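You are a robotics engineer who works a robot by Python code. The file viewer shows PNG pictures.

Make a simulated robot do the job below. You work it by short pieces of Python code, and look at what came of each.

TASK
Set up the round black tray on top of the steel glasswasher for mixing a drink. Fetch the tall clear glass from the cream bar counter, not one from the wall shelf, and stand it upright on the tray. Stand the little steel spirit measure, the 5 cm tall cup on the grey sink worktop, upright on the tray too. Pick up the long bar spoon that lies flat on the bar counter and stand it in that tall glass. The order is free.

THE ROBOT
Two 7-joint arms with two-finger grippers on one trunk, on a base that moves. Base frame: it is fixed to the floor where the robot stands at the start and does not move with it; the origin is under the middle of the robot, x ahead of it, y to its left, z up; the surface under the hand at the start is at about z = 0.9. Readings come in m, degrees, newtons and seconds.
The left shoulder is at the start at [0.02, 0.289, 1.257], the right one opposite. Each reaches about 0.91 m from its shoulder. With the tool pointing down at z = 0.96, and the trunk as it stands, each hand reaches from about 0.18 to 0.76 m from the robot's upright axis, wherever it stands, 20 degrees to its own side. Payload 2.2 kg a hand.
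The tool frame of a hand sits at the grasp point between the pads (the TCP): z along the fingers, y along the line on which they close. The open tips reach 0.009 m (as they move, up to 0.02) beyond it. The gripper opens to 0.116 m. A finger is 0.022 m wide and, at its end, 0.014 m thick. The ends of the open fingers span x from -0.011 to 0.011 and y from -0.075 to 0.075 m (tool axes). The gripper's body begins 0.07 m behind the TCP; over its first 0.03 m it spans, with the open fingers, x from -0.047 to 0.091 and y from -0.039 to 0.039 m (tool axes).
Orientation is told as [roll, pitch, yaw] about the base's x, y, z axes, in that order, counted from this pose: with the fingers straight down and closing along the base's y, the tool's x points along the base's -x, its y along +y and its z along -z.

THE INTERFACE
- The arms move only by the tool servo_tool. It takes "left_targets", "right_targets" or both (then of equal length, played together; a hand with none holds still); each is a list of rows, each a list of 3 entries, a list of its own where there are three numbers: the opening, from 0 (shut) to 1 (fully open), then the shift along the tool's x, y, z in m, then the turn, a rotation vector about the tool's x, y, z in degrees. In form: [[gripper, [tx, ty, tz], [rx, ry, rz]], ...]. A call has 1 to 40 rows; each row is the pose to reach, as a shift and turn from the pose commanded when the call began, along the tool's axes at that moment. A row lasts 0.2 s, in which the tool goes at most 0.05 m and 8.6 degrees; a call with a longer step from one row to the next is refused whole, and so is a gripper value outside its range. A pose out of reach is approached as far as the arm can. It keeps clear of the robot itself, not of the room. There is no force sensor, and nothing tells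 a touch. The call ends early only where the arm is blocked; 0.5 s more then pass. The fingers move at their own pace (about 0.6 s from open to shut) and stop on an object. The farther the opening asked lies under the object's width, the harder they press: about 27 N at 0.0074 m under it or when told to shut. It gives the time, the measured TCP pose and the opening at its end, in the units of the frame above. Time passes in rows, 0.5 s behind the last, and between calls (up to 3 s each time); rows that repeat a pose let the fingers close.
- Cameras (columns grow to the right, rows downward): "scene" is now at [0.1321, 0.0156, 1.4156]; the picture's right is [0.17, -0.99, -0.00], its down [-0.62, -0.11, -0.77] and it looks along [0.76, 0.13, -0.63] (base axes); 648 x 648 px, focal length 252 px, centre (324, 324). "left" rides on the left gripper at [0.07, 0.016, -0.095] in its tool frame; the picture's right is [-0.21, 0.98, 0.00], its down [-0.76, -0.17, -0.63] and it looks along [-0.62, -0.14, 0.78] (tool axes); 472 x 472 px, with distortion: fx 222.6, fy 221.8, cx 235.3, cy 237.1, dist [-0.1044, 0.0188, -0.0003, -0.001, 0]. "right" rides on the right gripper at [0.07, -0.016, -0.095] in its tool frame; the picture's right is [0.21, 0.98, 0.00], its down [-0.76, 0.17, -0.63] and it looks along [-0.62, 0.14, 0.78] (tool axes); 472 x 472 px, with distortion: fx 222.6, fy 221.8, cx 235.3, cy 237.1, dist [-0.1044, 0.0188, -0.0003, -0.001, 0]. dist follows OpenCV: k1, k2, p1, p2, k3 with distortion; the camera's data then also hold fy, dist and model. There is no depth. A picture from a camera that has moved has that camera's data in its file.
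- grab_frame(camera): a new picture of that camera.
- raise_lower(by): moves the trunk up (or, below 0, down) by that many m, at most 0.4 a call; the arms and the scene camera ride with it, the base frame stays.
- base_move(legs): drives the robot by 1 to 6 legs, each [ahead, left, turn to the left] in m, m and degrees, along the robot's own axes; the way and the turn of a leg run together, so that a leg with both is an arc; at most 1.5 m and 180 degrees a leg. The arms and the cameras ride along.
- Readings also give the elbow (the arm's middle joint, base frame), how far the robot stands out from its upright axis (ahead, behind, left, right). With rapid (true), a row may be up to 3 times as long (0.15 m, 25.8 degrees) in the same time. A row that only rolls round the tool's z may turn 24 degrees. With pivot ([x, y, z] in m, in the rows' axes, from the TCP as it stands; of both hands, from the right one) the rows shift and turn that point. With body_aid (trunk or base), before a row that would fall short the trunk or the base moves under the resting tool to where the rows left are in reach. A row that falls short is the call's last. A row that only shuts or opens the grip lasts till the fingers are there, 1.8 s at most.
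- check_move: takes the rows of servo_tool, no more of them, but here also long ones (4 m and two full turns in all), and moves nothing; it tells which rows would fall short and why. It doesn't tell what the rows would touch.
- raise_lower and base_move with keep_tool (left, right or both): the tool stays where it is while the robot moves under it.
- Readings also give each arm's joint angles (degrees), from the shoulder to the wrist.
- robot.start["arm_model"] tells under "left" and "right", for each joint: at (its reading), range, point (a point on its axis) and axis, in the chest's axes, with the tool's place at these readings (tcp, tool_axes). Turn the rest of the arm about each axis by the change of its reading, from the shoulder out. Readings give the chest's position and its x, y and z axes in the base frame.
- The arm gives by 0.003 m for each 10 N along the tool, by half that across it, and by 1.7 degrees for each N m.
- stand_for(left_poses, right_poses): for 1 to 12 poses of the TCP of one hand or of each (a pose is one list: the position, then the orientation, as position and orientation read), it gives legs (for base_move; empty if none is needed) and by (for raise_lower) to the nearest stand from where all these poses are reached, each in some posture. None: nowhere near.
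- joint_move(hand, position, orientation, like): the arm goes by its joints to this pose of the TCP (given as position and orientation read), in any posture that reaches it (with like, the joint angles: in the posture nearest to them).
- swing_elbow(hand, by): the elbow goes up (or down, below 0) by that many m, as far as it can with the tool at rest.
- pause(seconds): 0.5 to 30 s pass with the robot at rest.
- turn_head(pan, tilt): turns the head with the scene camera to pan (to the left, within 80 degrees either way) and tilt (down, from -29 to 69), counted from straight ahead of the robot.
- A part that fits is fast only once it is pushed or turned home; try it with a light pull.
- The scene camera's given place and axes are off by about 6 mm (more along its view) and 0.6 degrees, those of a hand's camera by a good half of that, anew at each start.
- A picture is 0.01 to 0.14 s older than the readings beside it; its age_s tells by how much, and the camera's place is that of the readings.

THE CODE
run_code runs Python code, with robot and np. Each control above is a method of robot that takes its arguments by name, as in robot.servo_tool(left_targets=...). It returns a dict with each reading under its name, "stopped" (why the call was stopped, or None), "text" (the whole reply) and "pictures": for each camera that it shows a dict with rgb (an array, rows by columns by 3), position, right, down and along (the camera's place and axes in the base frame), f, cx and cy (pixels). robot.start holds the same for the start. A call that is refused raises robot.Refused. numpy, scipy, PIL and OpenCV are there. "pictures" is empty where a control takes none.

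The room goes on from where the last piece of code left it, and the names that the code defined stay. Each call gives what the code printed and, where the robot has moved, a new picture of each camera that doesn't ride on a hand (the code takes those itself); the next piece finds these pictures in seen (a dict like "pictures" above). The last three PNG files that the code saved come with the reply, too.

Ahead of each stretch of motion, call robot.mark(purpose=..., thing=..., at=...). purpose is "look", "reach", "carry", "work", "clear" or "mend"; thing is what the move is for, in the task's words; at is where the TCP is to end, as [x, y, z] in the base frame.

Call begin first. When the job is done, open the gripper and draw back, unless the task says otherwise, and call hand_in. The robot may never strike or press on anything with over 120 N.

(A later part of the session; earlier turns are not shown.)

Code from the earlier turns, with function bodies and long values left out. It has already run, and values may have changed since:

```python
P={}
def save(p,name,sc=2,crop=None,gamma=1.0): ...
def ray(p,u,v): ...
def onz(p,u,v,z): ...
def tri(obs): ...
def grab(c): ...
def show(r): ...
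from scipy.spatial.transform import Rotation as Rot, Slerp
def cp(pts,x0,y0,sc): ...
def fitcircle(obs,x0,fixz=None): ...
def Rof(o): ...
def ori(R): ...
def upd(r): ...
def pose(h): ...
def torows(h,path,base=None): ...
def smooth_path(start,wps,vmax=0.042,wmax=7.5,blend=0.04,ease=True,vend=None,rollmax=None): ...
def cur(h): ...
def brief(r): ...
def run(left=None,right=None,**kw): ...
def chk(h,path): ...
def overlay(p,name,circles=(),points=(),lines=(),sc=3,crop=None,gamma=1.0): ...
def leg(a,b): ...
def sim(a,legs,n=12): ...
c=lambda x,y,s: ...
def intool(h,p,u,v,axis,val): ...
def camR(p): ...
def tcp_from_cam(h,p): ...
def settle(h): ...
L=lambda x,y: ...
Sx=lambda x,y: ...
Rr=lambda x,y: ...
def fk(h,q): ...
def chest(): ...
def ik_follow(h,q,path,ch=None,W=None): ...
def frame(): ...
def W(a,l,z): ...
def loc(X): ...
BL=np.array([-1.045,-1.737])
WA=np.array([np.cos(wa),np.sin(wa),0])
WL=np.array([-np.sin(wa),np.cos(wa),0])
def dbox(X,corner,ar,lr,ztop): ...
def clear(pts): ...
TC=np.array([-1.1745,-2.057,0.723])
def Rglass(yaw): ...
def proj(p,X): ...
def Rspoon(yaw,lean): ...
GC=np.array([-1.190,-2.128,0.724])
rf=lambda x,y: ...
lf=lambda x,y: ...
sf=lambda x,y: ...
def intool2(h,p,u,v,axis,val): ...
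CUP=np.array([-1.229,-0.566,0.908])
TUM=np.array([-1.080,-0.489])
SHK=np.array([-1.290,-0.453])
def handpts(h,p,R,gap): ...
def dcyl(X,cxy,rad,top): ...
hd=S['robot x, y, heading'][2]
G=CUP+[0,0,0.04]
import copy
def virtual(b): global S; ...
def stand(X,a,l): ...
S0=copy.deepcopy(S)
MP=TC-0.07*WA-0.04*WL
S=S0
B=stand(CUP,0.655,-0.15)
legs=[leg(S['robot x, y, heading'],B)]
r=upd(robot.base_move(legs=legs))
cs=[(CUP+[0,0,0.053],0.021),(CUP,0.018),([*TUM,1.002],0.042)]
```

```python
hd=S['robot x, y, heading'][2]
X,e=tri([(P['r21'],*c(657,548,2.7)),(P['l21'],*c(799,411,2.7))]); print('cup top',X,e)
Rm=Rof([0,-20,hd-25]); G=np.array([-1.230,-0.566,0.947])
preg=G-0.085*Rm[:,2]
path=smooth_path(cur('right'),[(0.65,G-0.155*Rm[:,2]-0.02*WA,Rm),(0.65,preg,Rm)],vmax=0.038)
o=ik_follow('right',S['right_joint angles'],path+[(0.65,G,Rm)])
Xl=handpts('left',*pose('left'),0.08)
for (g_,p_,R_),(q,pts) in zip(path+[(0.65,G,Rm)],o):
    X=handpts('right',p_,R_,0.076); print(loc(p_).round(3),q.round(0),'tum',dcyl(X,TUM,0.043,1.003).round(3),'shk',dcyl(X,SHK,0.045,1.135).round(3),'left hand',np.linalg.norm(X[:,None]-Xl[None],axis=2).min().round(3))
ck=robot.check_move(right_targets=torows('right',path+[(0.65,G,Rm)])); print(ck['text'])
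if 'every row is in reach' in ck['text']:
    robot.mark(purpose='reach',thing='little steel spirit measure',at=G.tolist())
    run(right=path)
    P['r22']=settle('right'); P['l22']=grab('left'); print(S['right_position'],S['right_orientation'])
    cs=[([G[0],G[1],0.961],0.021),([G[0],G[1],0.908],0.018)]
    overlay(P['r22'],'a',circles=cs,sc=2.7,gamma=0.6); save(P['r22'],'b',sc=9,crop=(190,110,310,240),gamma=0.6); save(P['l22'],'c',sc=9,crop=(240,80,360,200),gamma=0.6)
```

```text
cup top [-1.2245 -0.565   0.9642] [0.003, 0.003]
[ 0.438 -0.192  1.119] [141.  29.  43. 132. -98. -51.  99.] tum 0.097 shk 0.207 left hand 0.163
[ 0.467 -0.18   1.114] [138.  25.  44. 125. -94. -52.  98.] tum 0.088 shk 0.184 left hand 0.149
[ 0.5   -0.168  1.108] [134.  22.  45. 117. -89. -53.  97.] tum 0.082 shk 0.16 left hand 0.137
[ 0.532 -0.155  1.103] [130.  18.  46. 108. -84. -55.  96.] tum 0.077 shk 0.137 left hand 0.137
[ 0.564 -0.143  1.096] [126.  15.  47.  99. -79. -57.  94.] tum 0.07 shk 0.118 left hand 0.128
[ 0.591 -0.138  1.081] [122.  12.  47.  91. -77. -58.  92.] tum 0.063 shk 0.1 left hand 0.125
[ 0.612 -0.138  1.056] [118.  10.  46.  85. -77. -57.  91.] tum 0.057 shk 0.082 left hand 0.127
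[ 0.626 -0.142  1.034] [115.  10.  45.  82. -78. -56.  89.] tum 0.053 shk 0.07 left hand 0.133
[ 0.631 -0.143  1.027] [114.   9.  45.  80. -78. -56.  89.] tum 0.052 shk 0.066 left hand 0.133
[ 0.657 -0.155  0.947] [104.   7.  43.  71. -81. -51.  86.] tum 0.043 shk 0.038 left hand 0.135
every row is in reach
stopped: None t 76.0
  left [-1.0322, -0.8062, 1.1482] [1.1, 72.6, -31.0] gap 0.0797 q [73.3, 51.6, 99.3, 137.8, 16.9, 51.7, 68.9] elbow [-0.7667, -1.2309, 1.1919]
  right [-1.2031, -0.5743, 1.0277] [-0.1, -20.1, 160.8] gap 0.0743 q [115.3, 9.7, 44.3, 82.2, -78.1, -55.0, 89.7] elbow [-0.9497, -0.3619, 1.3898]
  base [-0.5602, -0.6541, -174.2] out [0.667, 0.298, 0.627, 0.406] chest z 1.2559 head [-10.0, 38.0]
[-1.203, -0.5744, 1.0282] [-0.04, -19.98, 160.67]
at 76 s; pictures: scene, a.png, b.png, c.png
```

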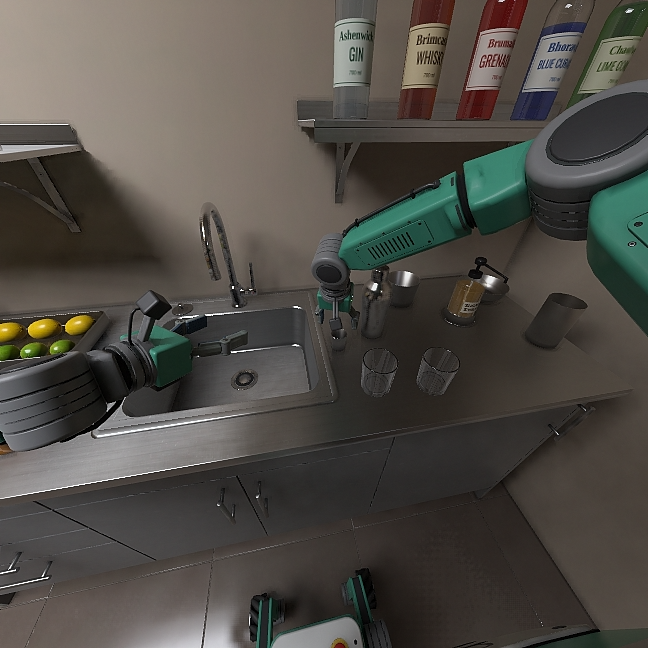

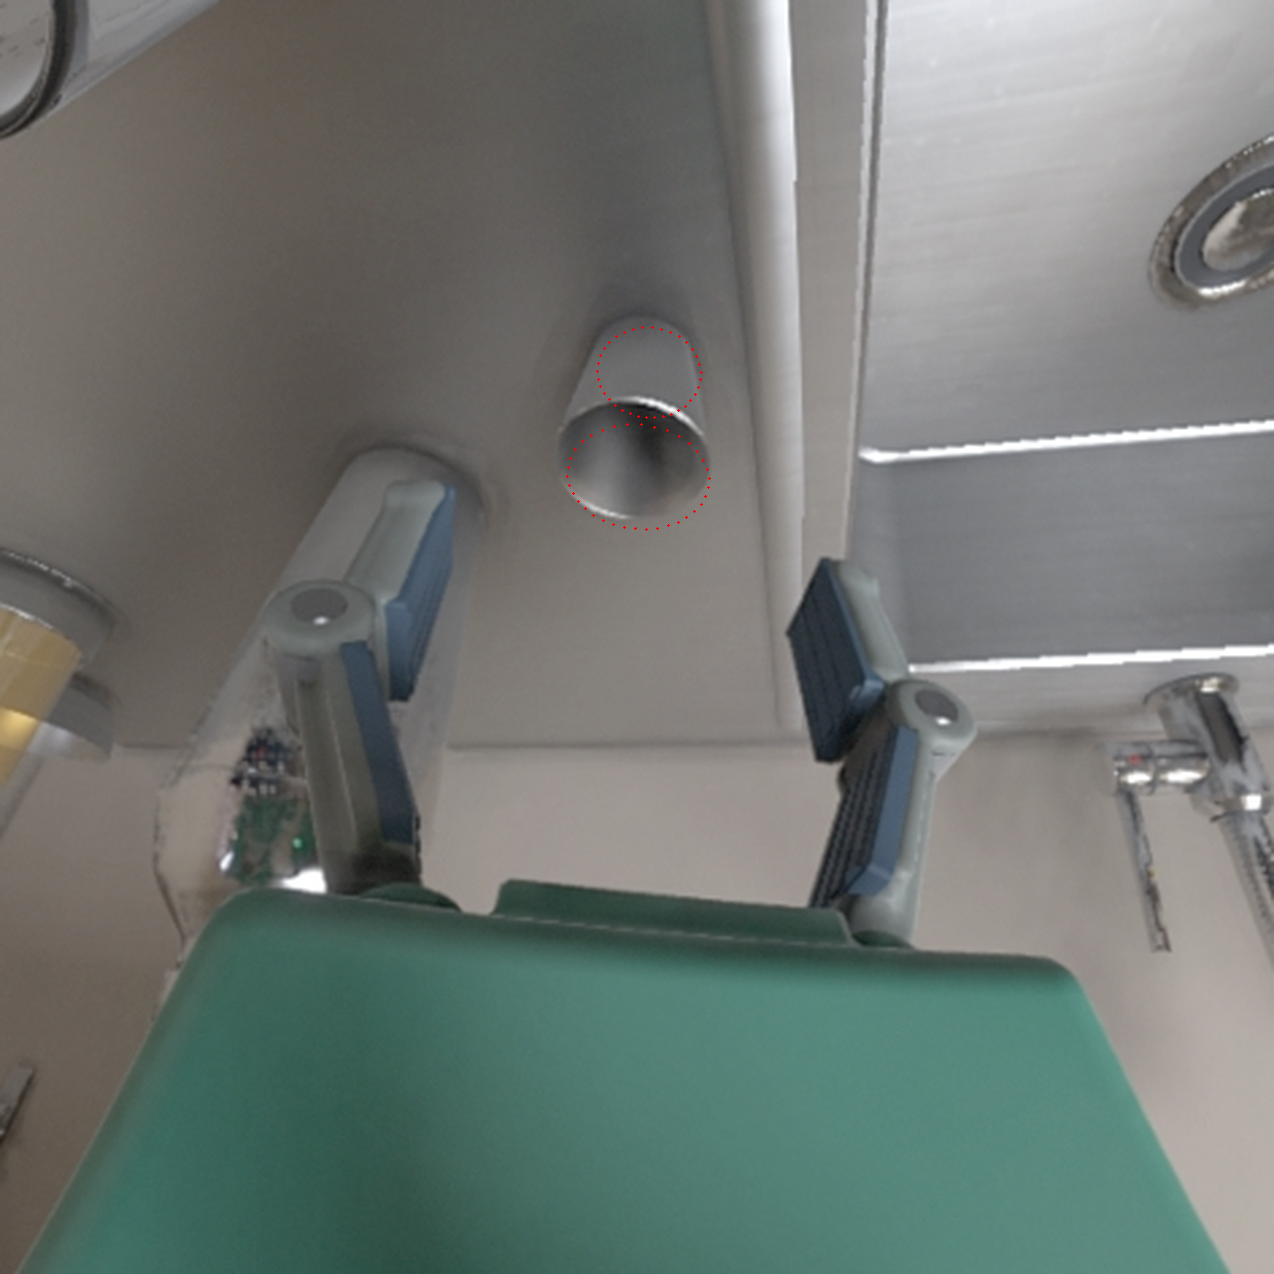

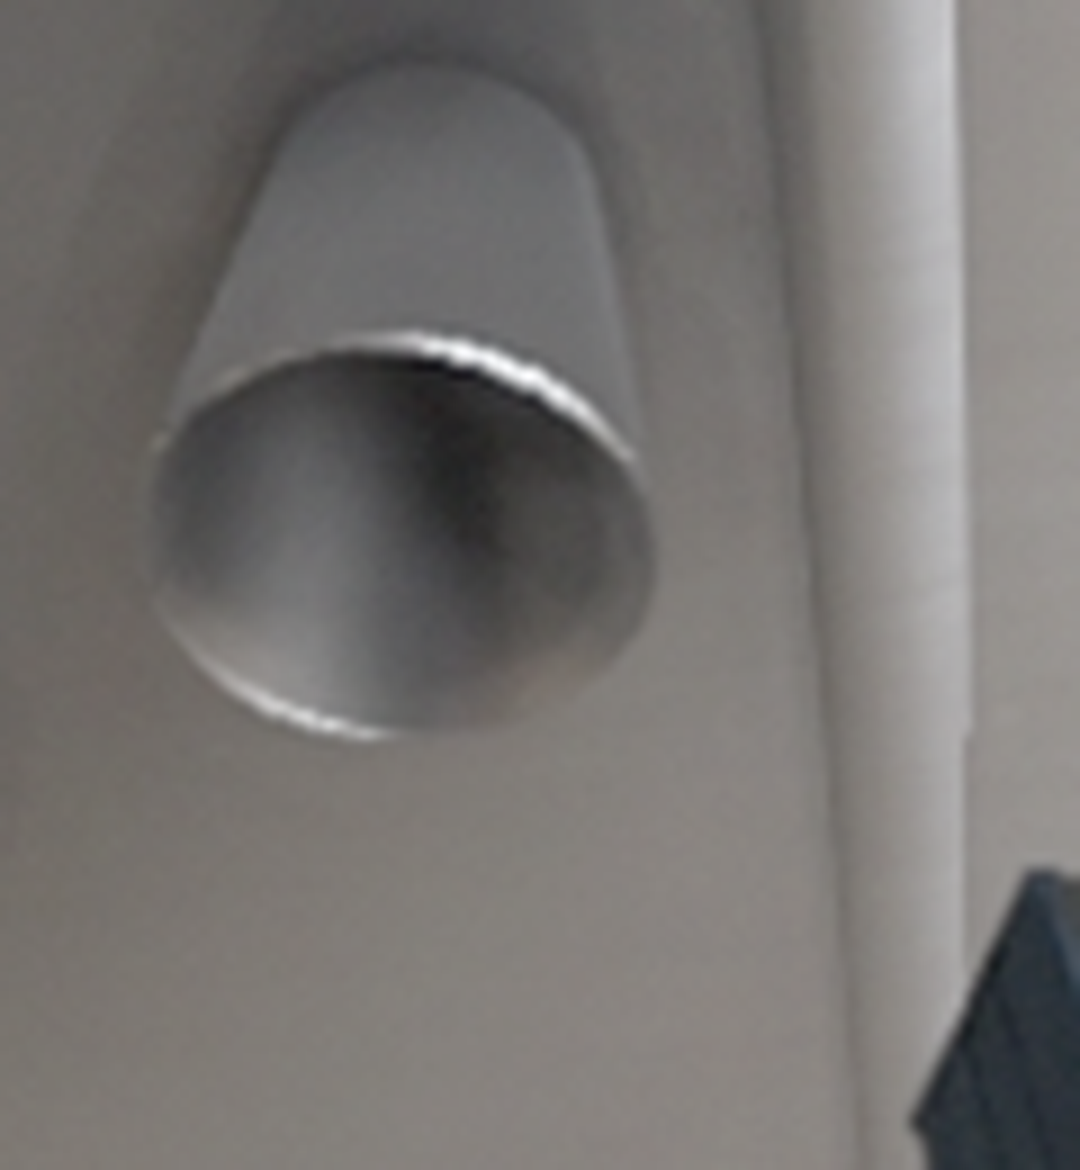

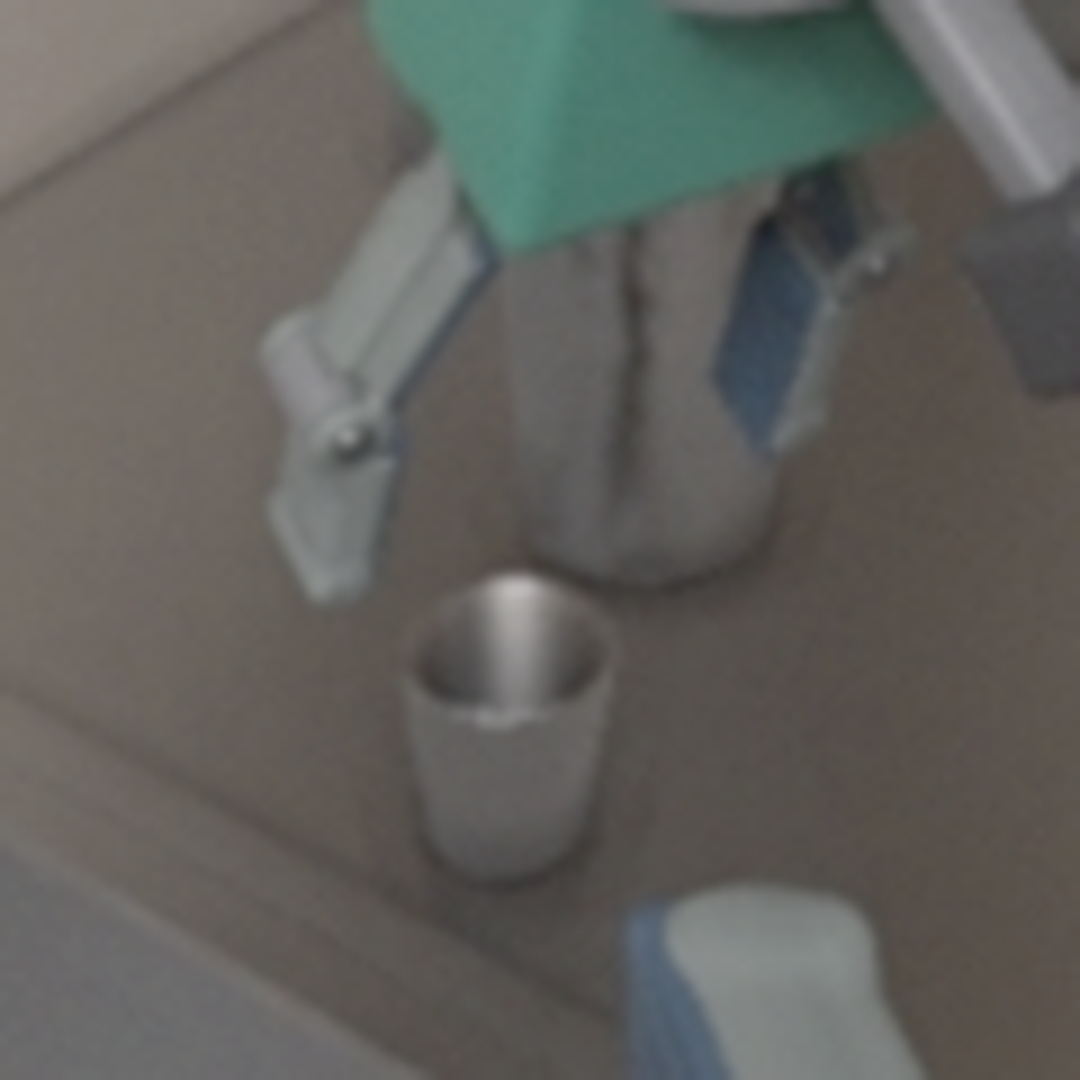

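```python
r22rim=(P['r22'],cp([(150,520),(190,405),(290,352),(410,335),(530,372),(630,462),(655,570),(610,665),(470,735),(350,738),(230,690),(165,615)],190,110,9))
l22rim=(P['l22'],cp([(408,670),(450,603),(520,575),(590,600),(614,650),(575,700),(495,724),(435,705)],240,80,9))
r21rim=(P['r21'],[c(x,y,2.7) for x,y in[(625,547),(657,529),(689,552),(655,566)]])
print(fitcircle([r22rim,l22rim],[-1.225,-0.565,0.96,0.021]))
print(fitcircle([r22rim,r21rim],[-1.225,-0.565,0.96,0.021]))
print(fitcircle([r22rim,l22rim,r21rim],[-1.225,-0.565,0.96,0.021]))
for z in(0.955,0.96,0.965,0.97): print(z,fitcircle([r22rim],[-1.225,-0.565,z,0.021],fixz=z)[0],fitcircle([l22rim],[-1.225,-0.565,z,0.021],fixz=z)[0])
base=[(P['r22'],cp([(285,135),(340,82),(430,60),(520,85),(580,150)],190,110,9)),(P['l22'],cp([(432,845),(465,875),(505,882),(550,868),(582,830)],240,80,9))]
print('base',fitcircle(base,[-1.225,-0.565,0.91,0.017]))
# the left camera's error, from the right hand's own fingertip corner
pr,Rr_=pose('right'); print(proj(P['l22'],[pr+Rr_@[0.011,-0.0415,0.018],pr+Rr_@[-0.011,-0.0415,0.018]]),cp([(770,455),(714,385)],240,80,9))
```

```text
(array([-1.2207, -0.5665,  0.9665,  0.0224]), np.float64(0.002097981235918437))
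(array([-1.222 , -0.5656,  0.9628,  0.0222]), np.float64(0.0006533469060208925))
(array([-1.2223, -0.5652,  0.9642,  0.0225]), np.float64(0.002211811517782865))
0.955 [-1.229  -0.564   0.955   0.0237] [-1.2346 -0.5557  0.945   0.0239]
0.96 [-1.2245 -0.565   2.6159  0.0229] [-1.2299 -0.5604  0.9729  0.0235]
0.965 [-1.22  -0.566  0.965  0.022] [-1.2253 -0.5652  0.9651  0.0231]
0.97 [-1.2155 -0.5671  0.97    0.0212] [-1.2206 -0.5699  0.9716  0.0227]
base (array([-1.2229, -0.5662,  0.9166,  0.0183]), np.float64(0.0013026072434021974))
[[325.1227 132.8079]
 [319.4144 123.1616]] [(325.05555555555554, 130.05555555555554), (318.8333333333333, 122.27777777777777)]
at 76 s; pictures: none, as the robot has not moved
```

```python
CUP=np.array([-1.222,-0.5657,0.911])
G=CUP+[0,0,0.030]-0.012*Rm[:,2]; print(G)
X=handpts('right',G,Rm,0.076); print(dcyl(X,TUM,0.043,1.003),dcyl(X,SHK,0.045,1.135),X[:,2].min())
robot.mark(purpose='reach',thing='little steel spirit measure',at=G.tolist())
run(right=smooth_path(cur('right'),[(0.65,G,Rm)],vmax=0.025))
P['r23']=settle('right'); P['l23']=grab('left'); print(S['right_position'],S['right_orientation'])
cs=[(CUP+[0,0,0.052],0.0222),(CUP,0.018)]
overlay(P['r23'],'a',circles=cs,sc=2.7,gamma=0.6); save(P['l23'],'b',sc=9,crop=(240,80,360,200),gamma=0.6)
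```

```text
[-1.2181 -0.567   0.9523]
0.040559972908580225 0.048192102098326056 0.9297202374571304
stopped: None t 77.5
  left [-1.0321, -0.8061, 1.1483] [1.1, 72.6, -31.0] gap 0.0797 q [73.5, 51.5, 99.4, 137.9, 17.1, 51.8, 68.9] elbow [-0.7667, -1.2309, 1.1919]
  right [-1.2188, -0.5651, 0.9529] [-0.1, -20.0, 160.8] gap 0.0743 q [107.0, 8.2, 41.7, 76.4, -82.1, -50.3, 90.1] elbow [-0.964, -0.3726, 1.3385]
  base [-0.5602, -0.654, -174.2] out [0.682, 0.298, 0.627, 0.398] chest z 1.2543 head [-10.0, 38.0]
[-1.2197, -0.5656, 0.9523] [-0.04, -19.93, 160.71]
at 77 s; pictures: scene, a.png, b.png
```

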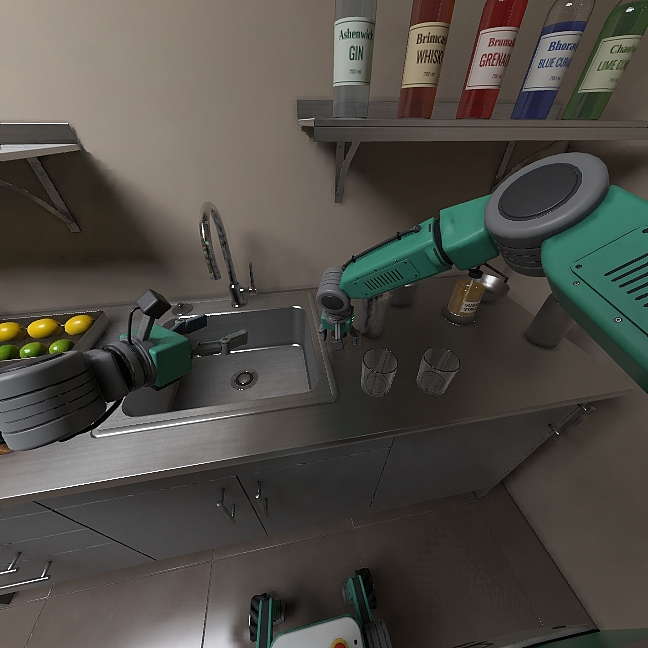

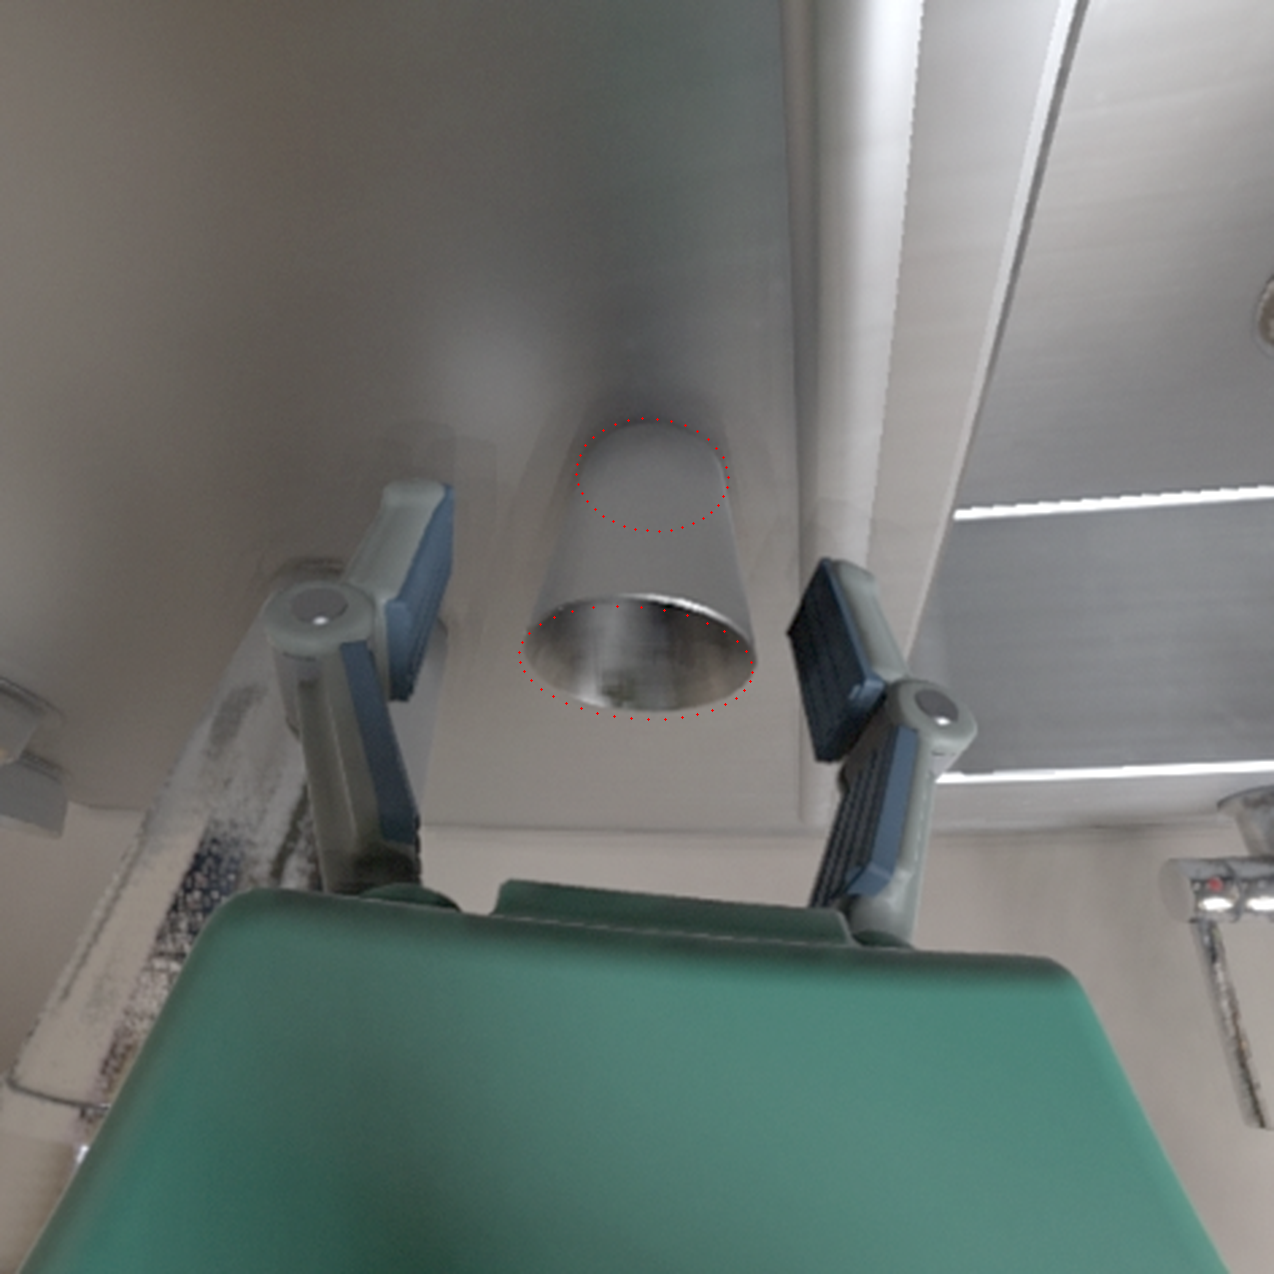

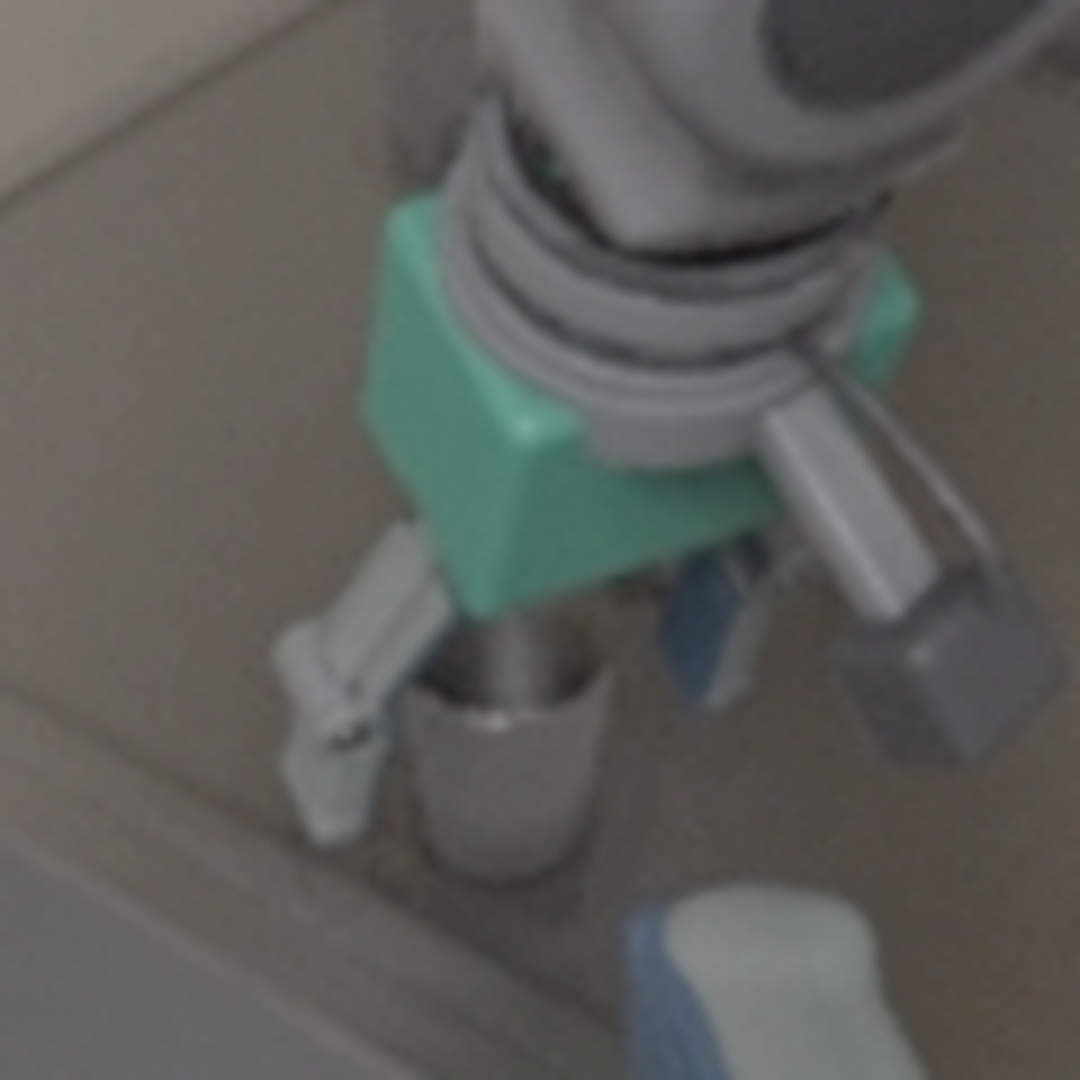

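```python
p,R=pose('right')
run(right=[(0.25,p+0.001*R[:,1],R)])
P['r24']=settle('right'); cup_grasp=pose('right'); print(S['right_position'],S['right_orientation'])
if 0.03<S['right_finger_gap']<0.046:
    p,R=pose('right'); Cc=W(0.44,-0.19,1.12)
    Rc=Rot.from_euler('z',5,degrees=True).as_matrix()@R
    path=smooth_path(cur('right'),[(0.25,p+[0,0,0.14]-0.03*WA+0.008*WL,R),(0.25,Cc,Rc)],vmax=0.038,blend=0.04)
    print([ (dcyl(np.vstack([handpts('right',p_,R_,0.04),p_+[0,0,-0.042]]),TUM,0.043,1.003).round(3),dcyl(handpts('right',p_,R_,0.04),SHK,0.045,1.135).round(3)) for g_,p_,R_ in path])
    robot.mark(purpose='carry',thing='little steel spirit measure',at=Cc.tolist())
    run(right=path)
    P['r25']=settle('right'); P['l25']=grab('left')
    save(np.hstack([P['r23']['rgb'][120:320,140:340],P['r24']['rgb'][120:320,140:340],P['r25']['rgb'][120:320,140:340]]),'a',sc=2.6,gamma=0.6); save(P['l25'],'b',sc=2.2,gamma=0.6)
```

```text
stopped: None t 78.4
  left [-1.0322, -0.8062, 1.1482] [1.1, 72.6, -31.0] gap 0.0797 q [73.5, 51.6, 99.4, 137.9, 17.1, 51.8, 68.9] elbow [-0.7667, -1.2309, 1.1919]
  right [-1.2206, -0.5656, 0.9538] [-0.3, -19.9, 160.9] gap 0.0378 q [106.8, 7.9, 41.8, 75.9, -81.8, -50.6, 89.8] elbow [-0.9636, -0.3755, 1.3374]
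  base [-0.5602, -0.6541, -174.2] out [0.675, 0.298, 0.627, 0.396] chest z 1.2543 head [-10.0, 38.0]
[-1.2203, -0.5659, 0.9516] [-0.36, -19.91, 160.74]
[(np.float64(0.04), np.float64(0.049)), (np.float64(0.048), np.float64(0.055)), (np.float64(0.061), np.float64(0.061)), (np.float64(0.077), np.float64(0.069)), (np.float64(0.079), np.float64(0.086)), (np.float64(0.076), np.float64(0.105)), (np.float64(0.063), np.float64(0.131)), (np.float64(0.064), np.float64(0.159)), (np.float64(0.07), np.float64(0.19)), (np.float64(0.075), np.float64(0.21)), (np.float64(0.078), np.float64(0.217))]
stopped: None t 81.2
  left [-1.0321, -0.8058, 1.1483] [1.0, 72.6, -31.1] gap 0.0797 q [73.5, 51.6, 99.4, 137.7, 17.1, 51.6, 68.8] elbow [-0.7667, -1.2309, 1.1919]
  right [-1.0159, -0.508, 1.1202] [0.0, -20.3, 165.8] gap 0.0378 q [140.5, 25.6, 44.9, 126.5, -82.3, -57.1, 105.6] elbow [-0.8541, -0.2566, 1.5019]
  base [-0.5601, -0.6541, -174.2] out [0.532, 0.298, 0.626, 0.503] chest z 1.2544 head [-10.0, 38.0]
at 81 s; pictures: scene, a.png, b.png
```

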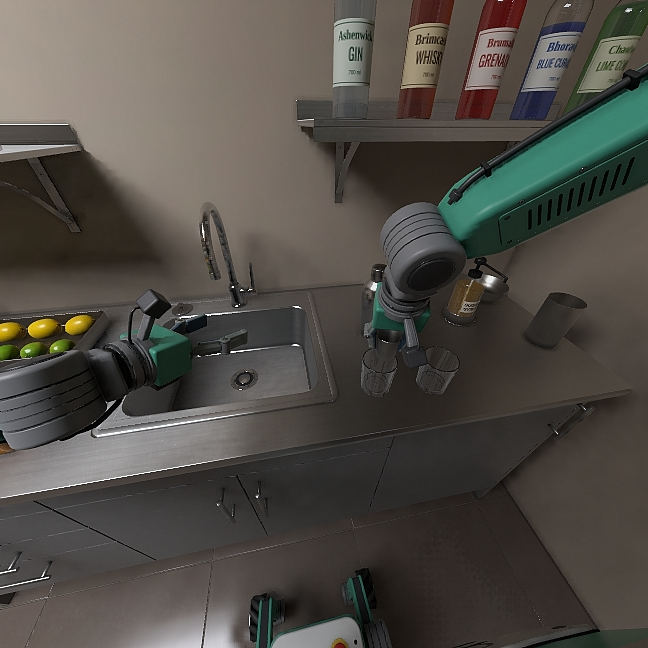

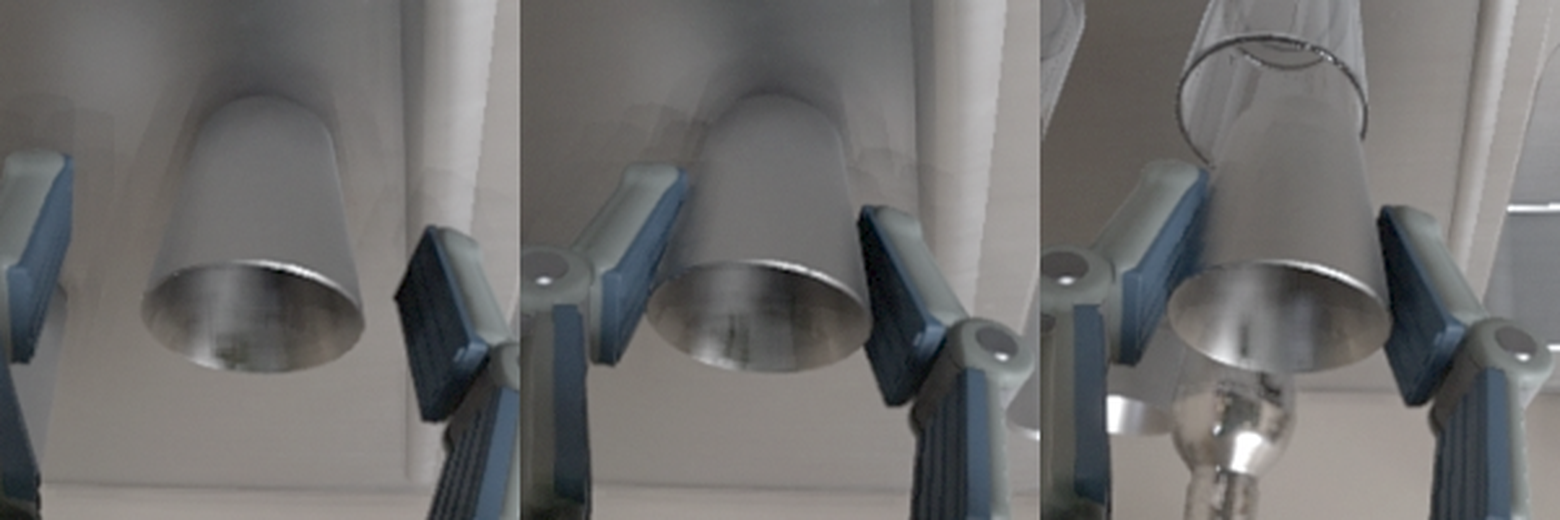

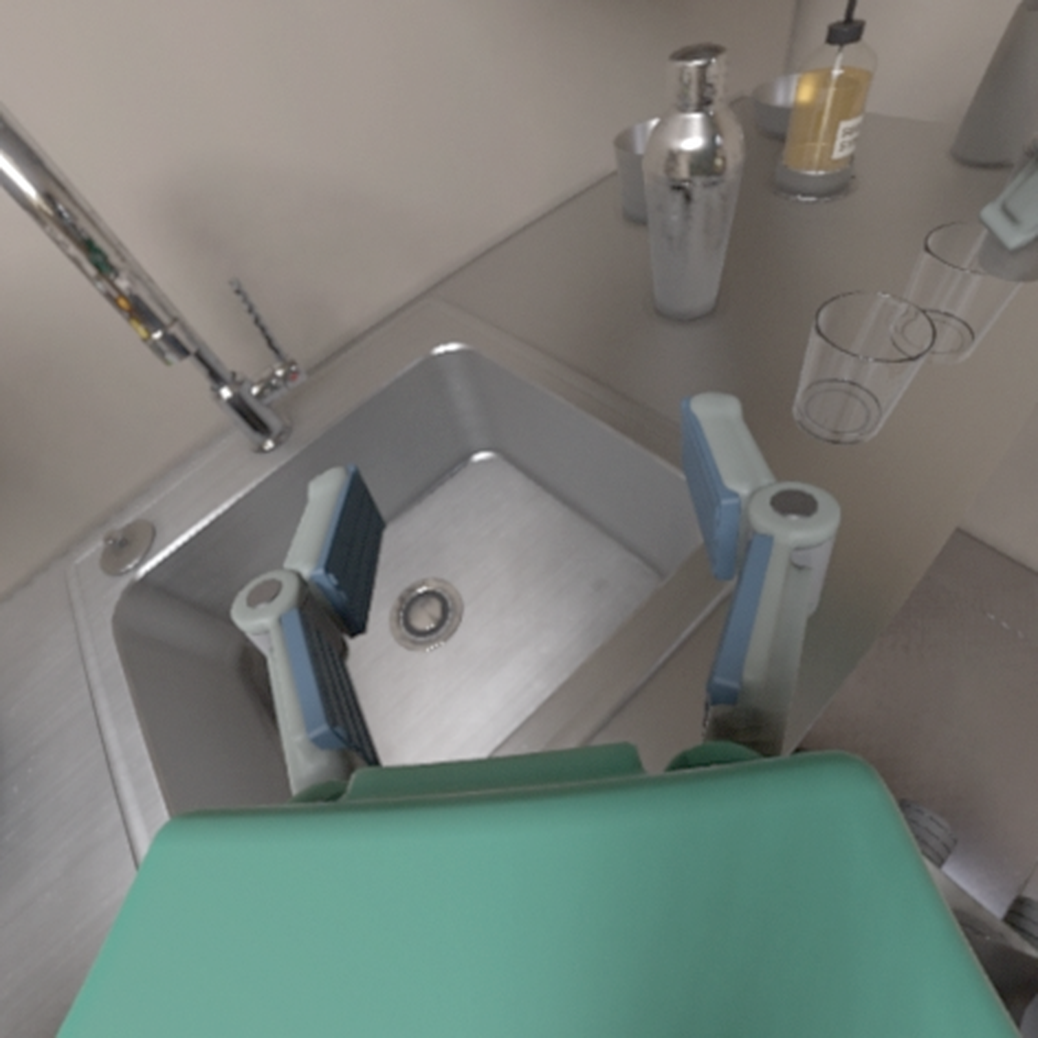

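```python
b0=S['robot x, y, heading']; Cst=stand(MP,0.60,-0.33)
A=[-0.29,-0.83,186]; B=[-0.20,-2.08,186]
legs=[leg(b0,A),leg(A,B),leg(B,Cst)]; print(legs)
body=np.vstack([handpts('left',*pose('left'),0.08),handpts('right',*pose('right'),0.04)]+[np.array(S[k])+0.085*np.array([[np.cos(a),np.sin(a),0] for a in np.arange(0,6.28,.5)]) for k in('left_elbow','right_elbow')])
bl=np.array([loc(X) for X in body]); JU=np.array([-1.013,-1.27]); mn=[9,9]
for t in sim(b0,legs,30):
    X=bl@Rot.from_euler('z',t[2],degrees=True).as_matrix().T+[t[0],t[1],0]
    mn=[min(mn[0],dcyl(X,JU,0.055,1.18)),min(mn[1],dcyl(X,BL,0.09,1.3))]
print('juice, blender',mn)
if min(mn)>0.09:
    robot.mark(purpose='carry',thing='little steel spirit measure',at=(MP+[0,0,0.04]).tolist())
    r=upd(robot.base_move(legs=legs)); brief(r)
    P['r26']=settle('right'); P['l26']=settle('left'); P['s26']=grab('scene')
    cs=[(TC+[0,0,0.001],0.1595),(GC+[0,0,0.149],0.0315),(MP,0.018)]
    overlay(P['r26'],'a',circles=cs,sc=2.7,gamma=0.7); overlay(P['l26'],'b',circles=cs,sc=2.7,gamma=0.7)
    overlay(P['s26'],'c',circles=cs+[([*BL,1.275],0.075)],sc=3.5,gamma=0.7,crop=(280,190,648,500))
```

```text
[[-0.2506, 0.2027, 0.2], [0.0412, 1.2526, 0.0], [0.2978, 0.1695, -0.3]]
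juice, blender [np.float64(0.12138256818038368), np.float64(0.19610554743328854)]
stopped: None t 91.6
  left [-0.9715, -2.406, 1.1486] [1.0, 72.6, -32.1] gap 0.0797 q [73.5, 51.6, 99.4, 137.7, 17.1, 51.6, 68.8] elbow [-0.7167, -2.8383, 1.1915]
  right [-0.9491, -2.111, 1.1211] [-0.1, -20.3, 164.6] gap 0.0378 q [140.4, 25.5, 44.9, 126.4, -82.3, -57.1, 105.6] elbow [-0.7785, -1.8603, 1.5003]
  base [-0.4962, -2.2693, -175.2] out [0.531, 0.311, 0.626, 0.503] chest z 1.2539 head [-10.0, 38.0]
at 92 s; pictures: scene, a.png, b.png, c.png
```

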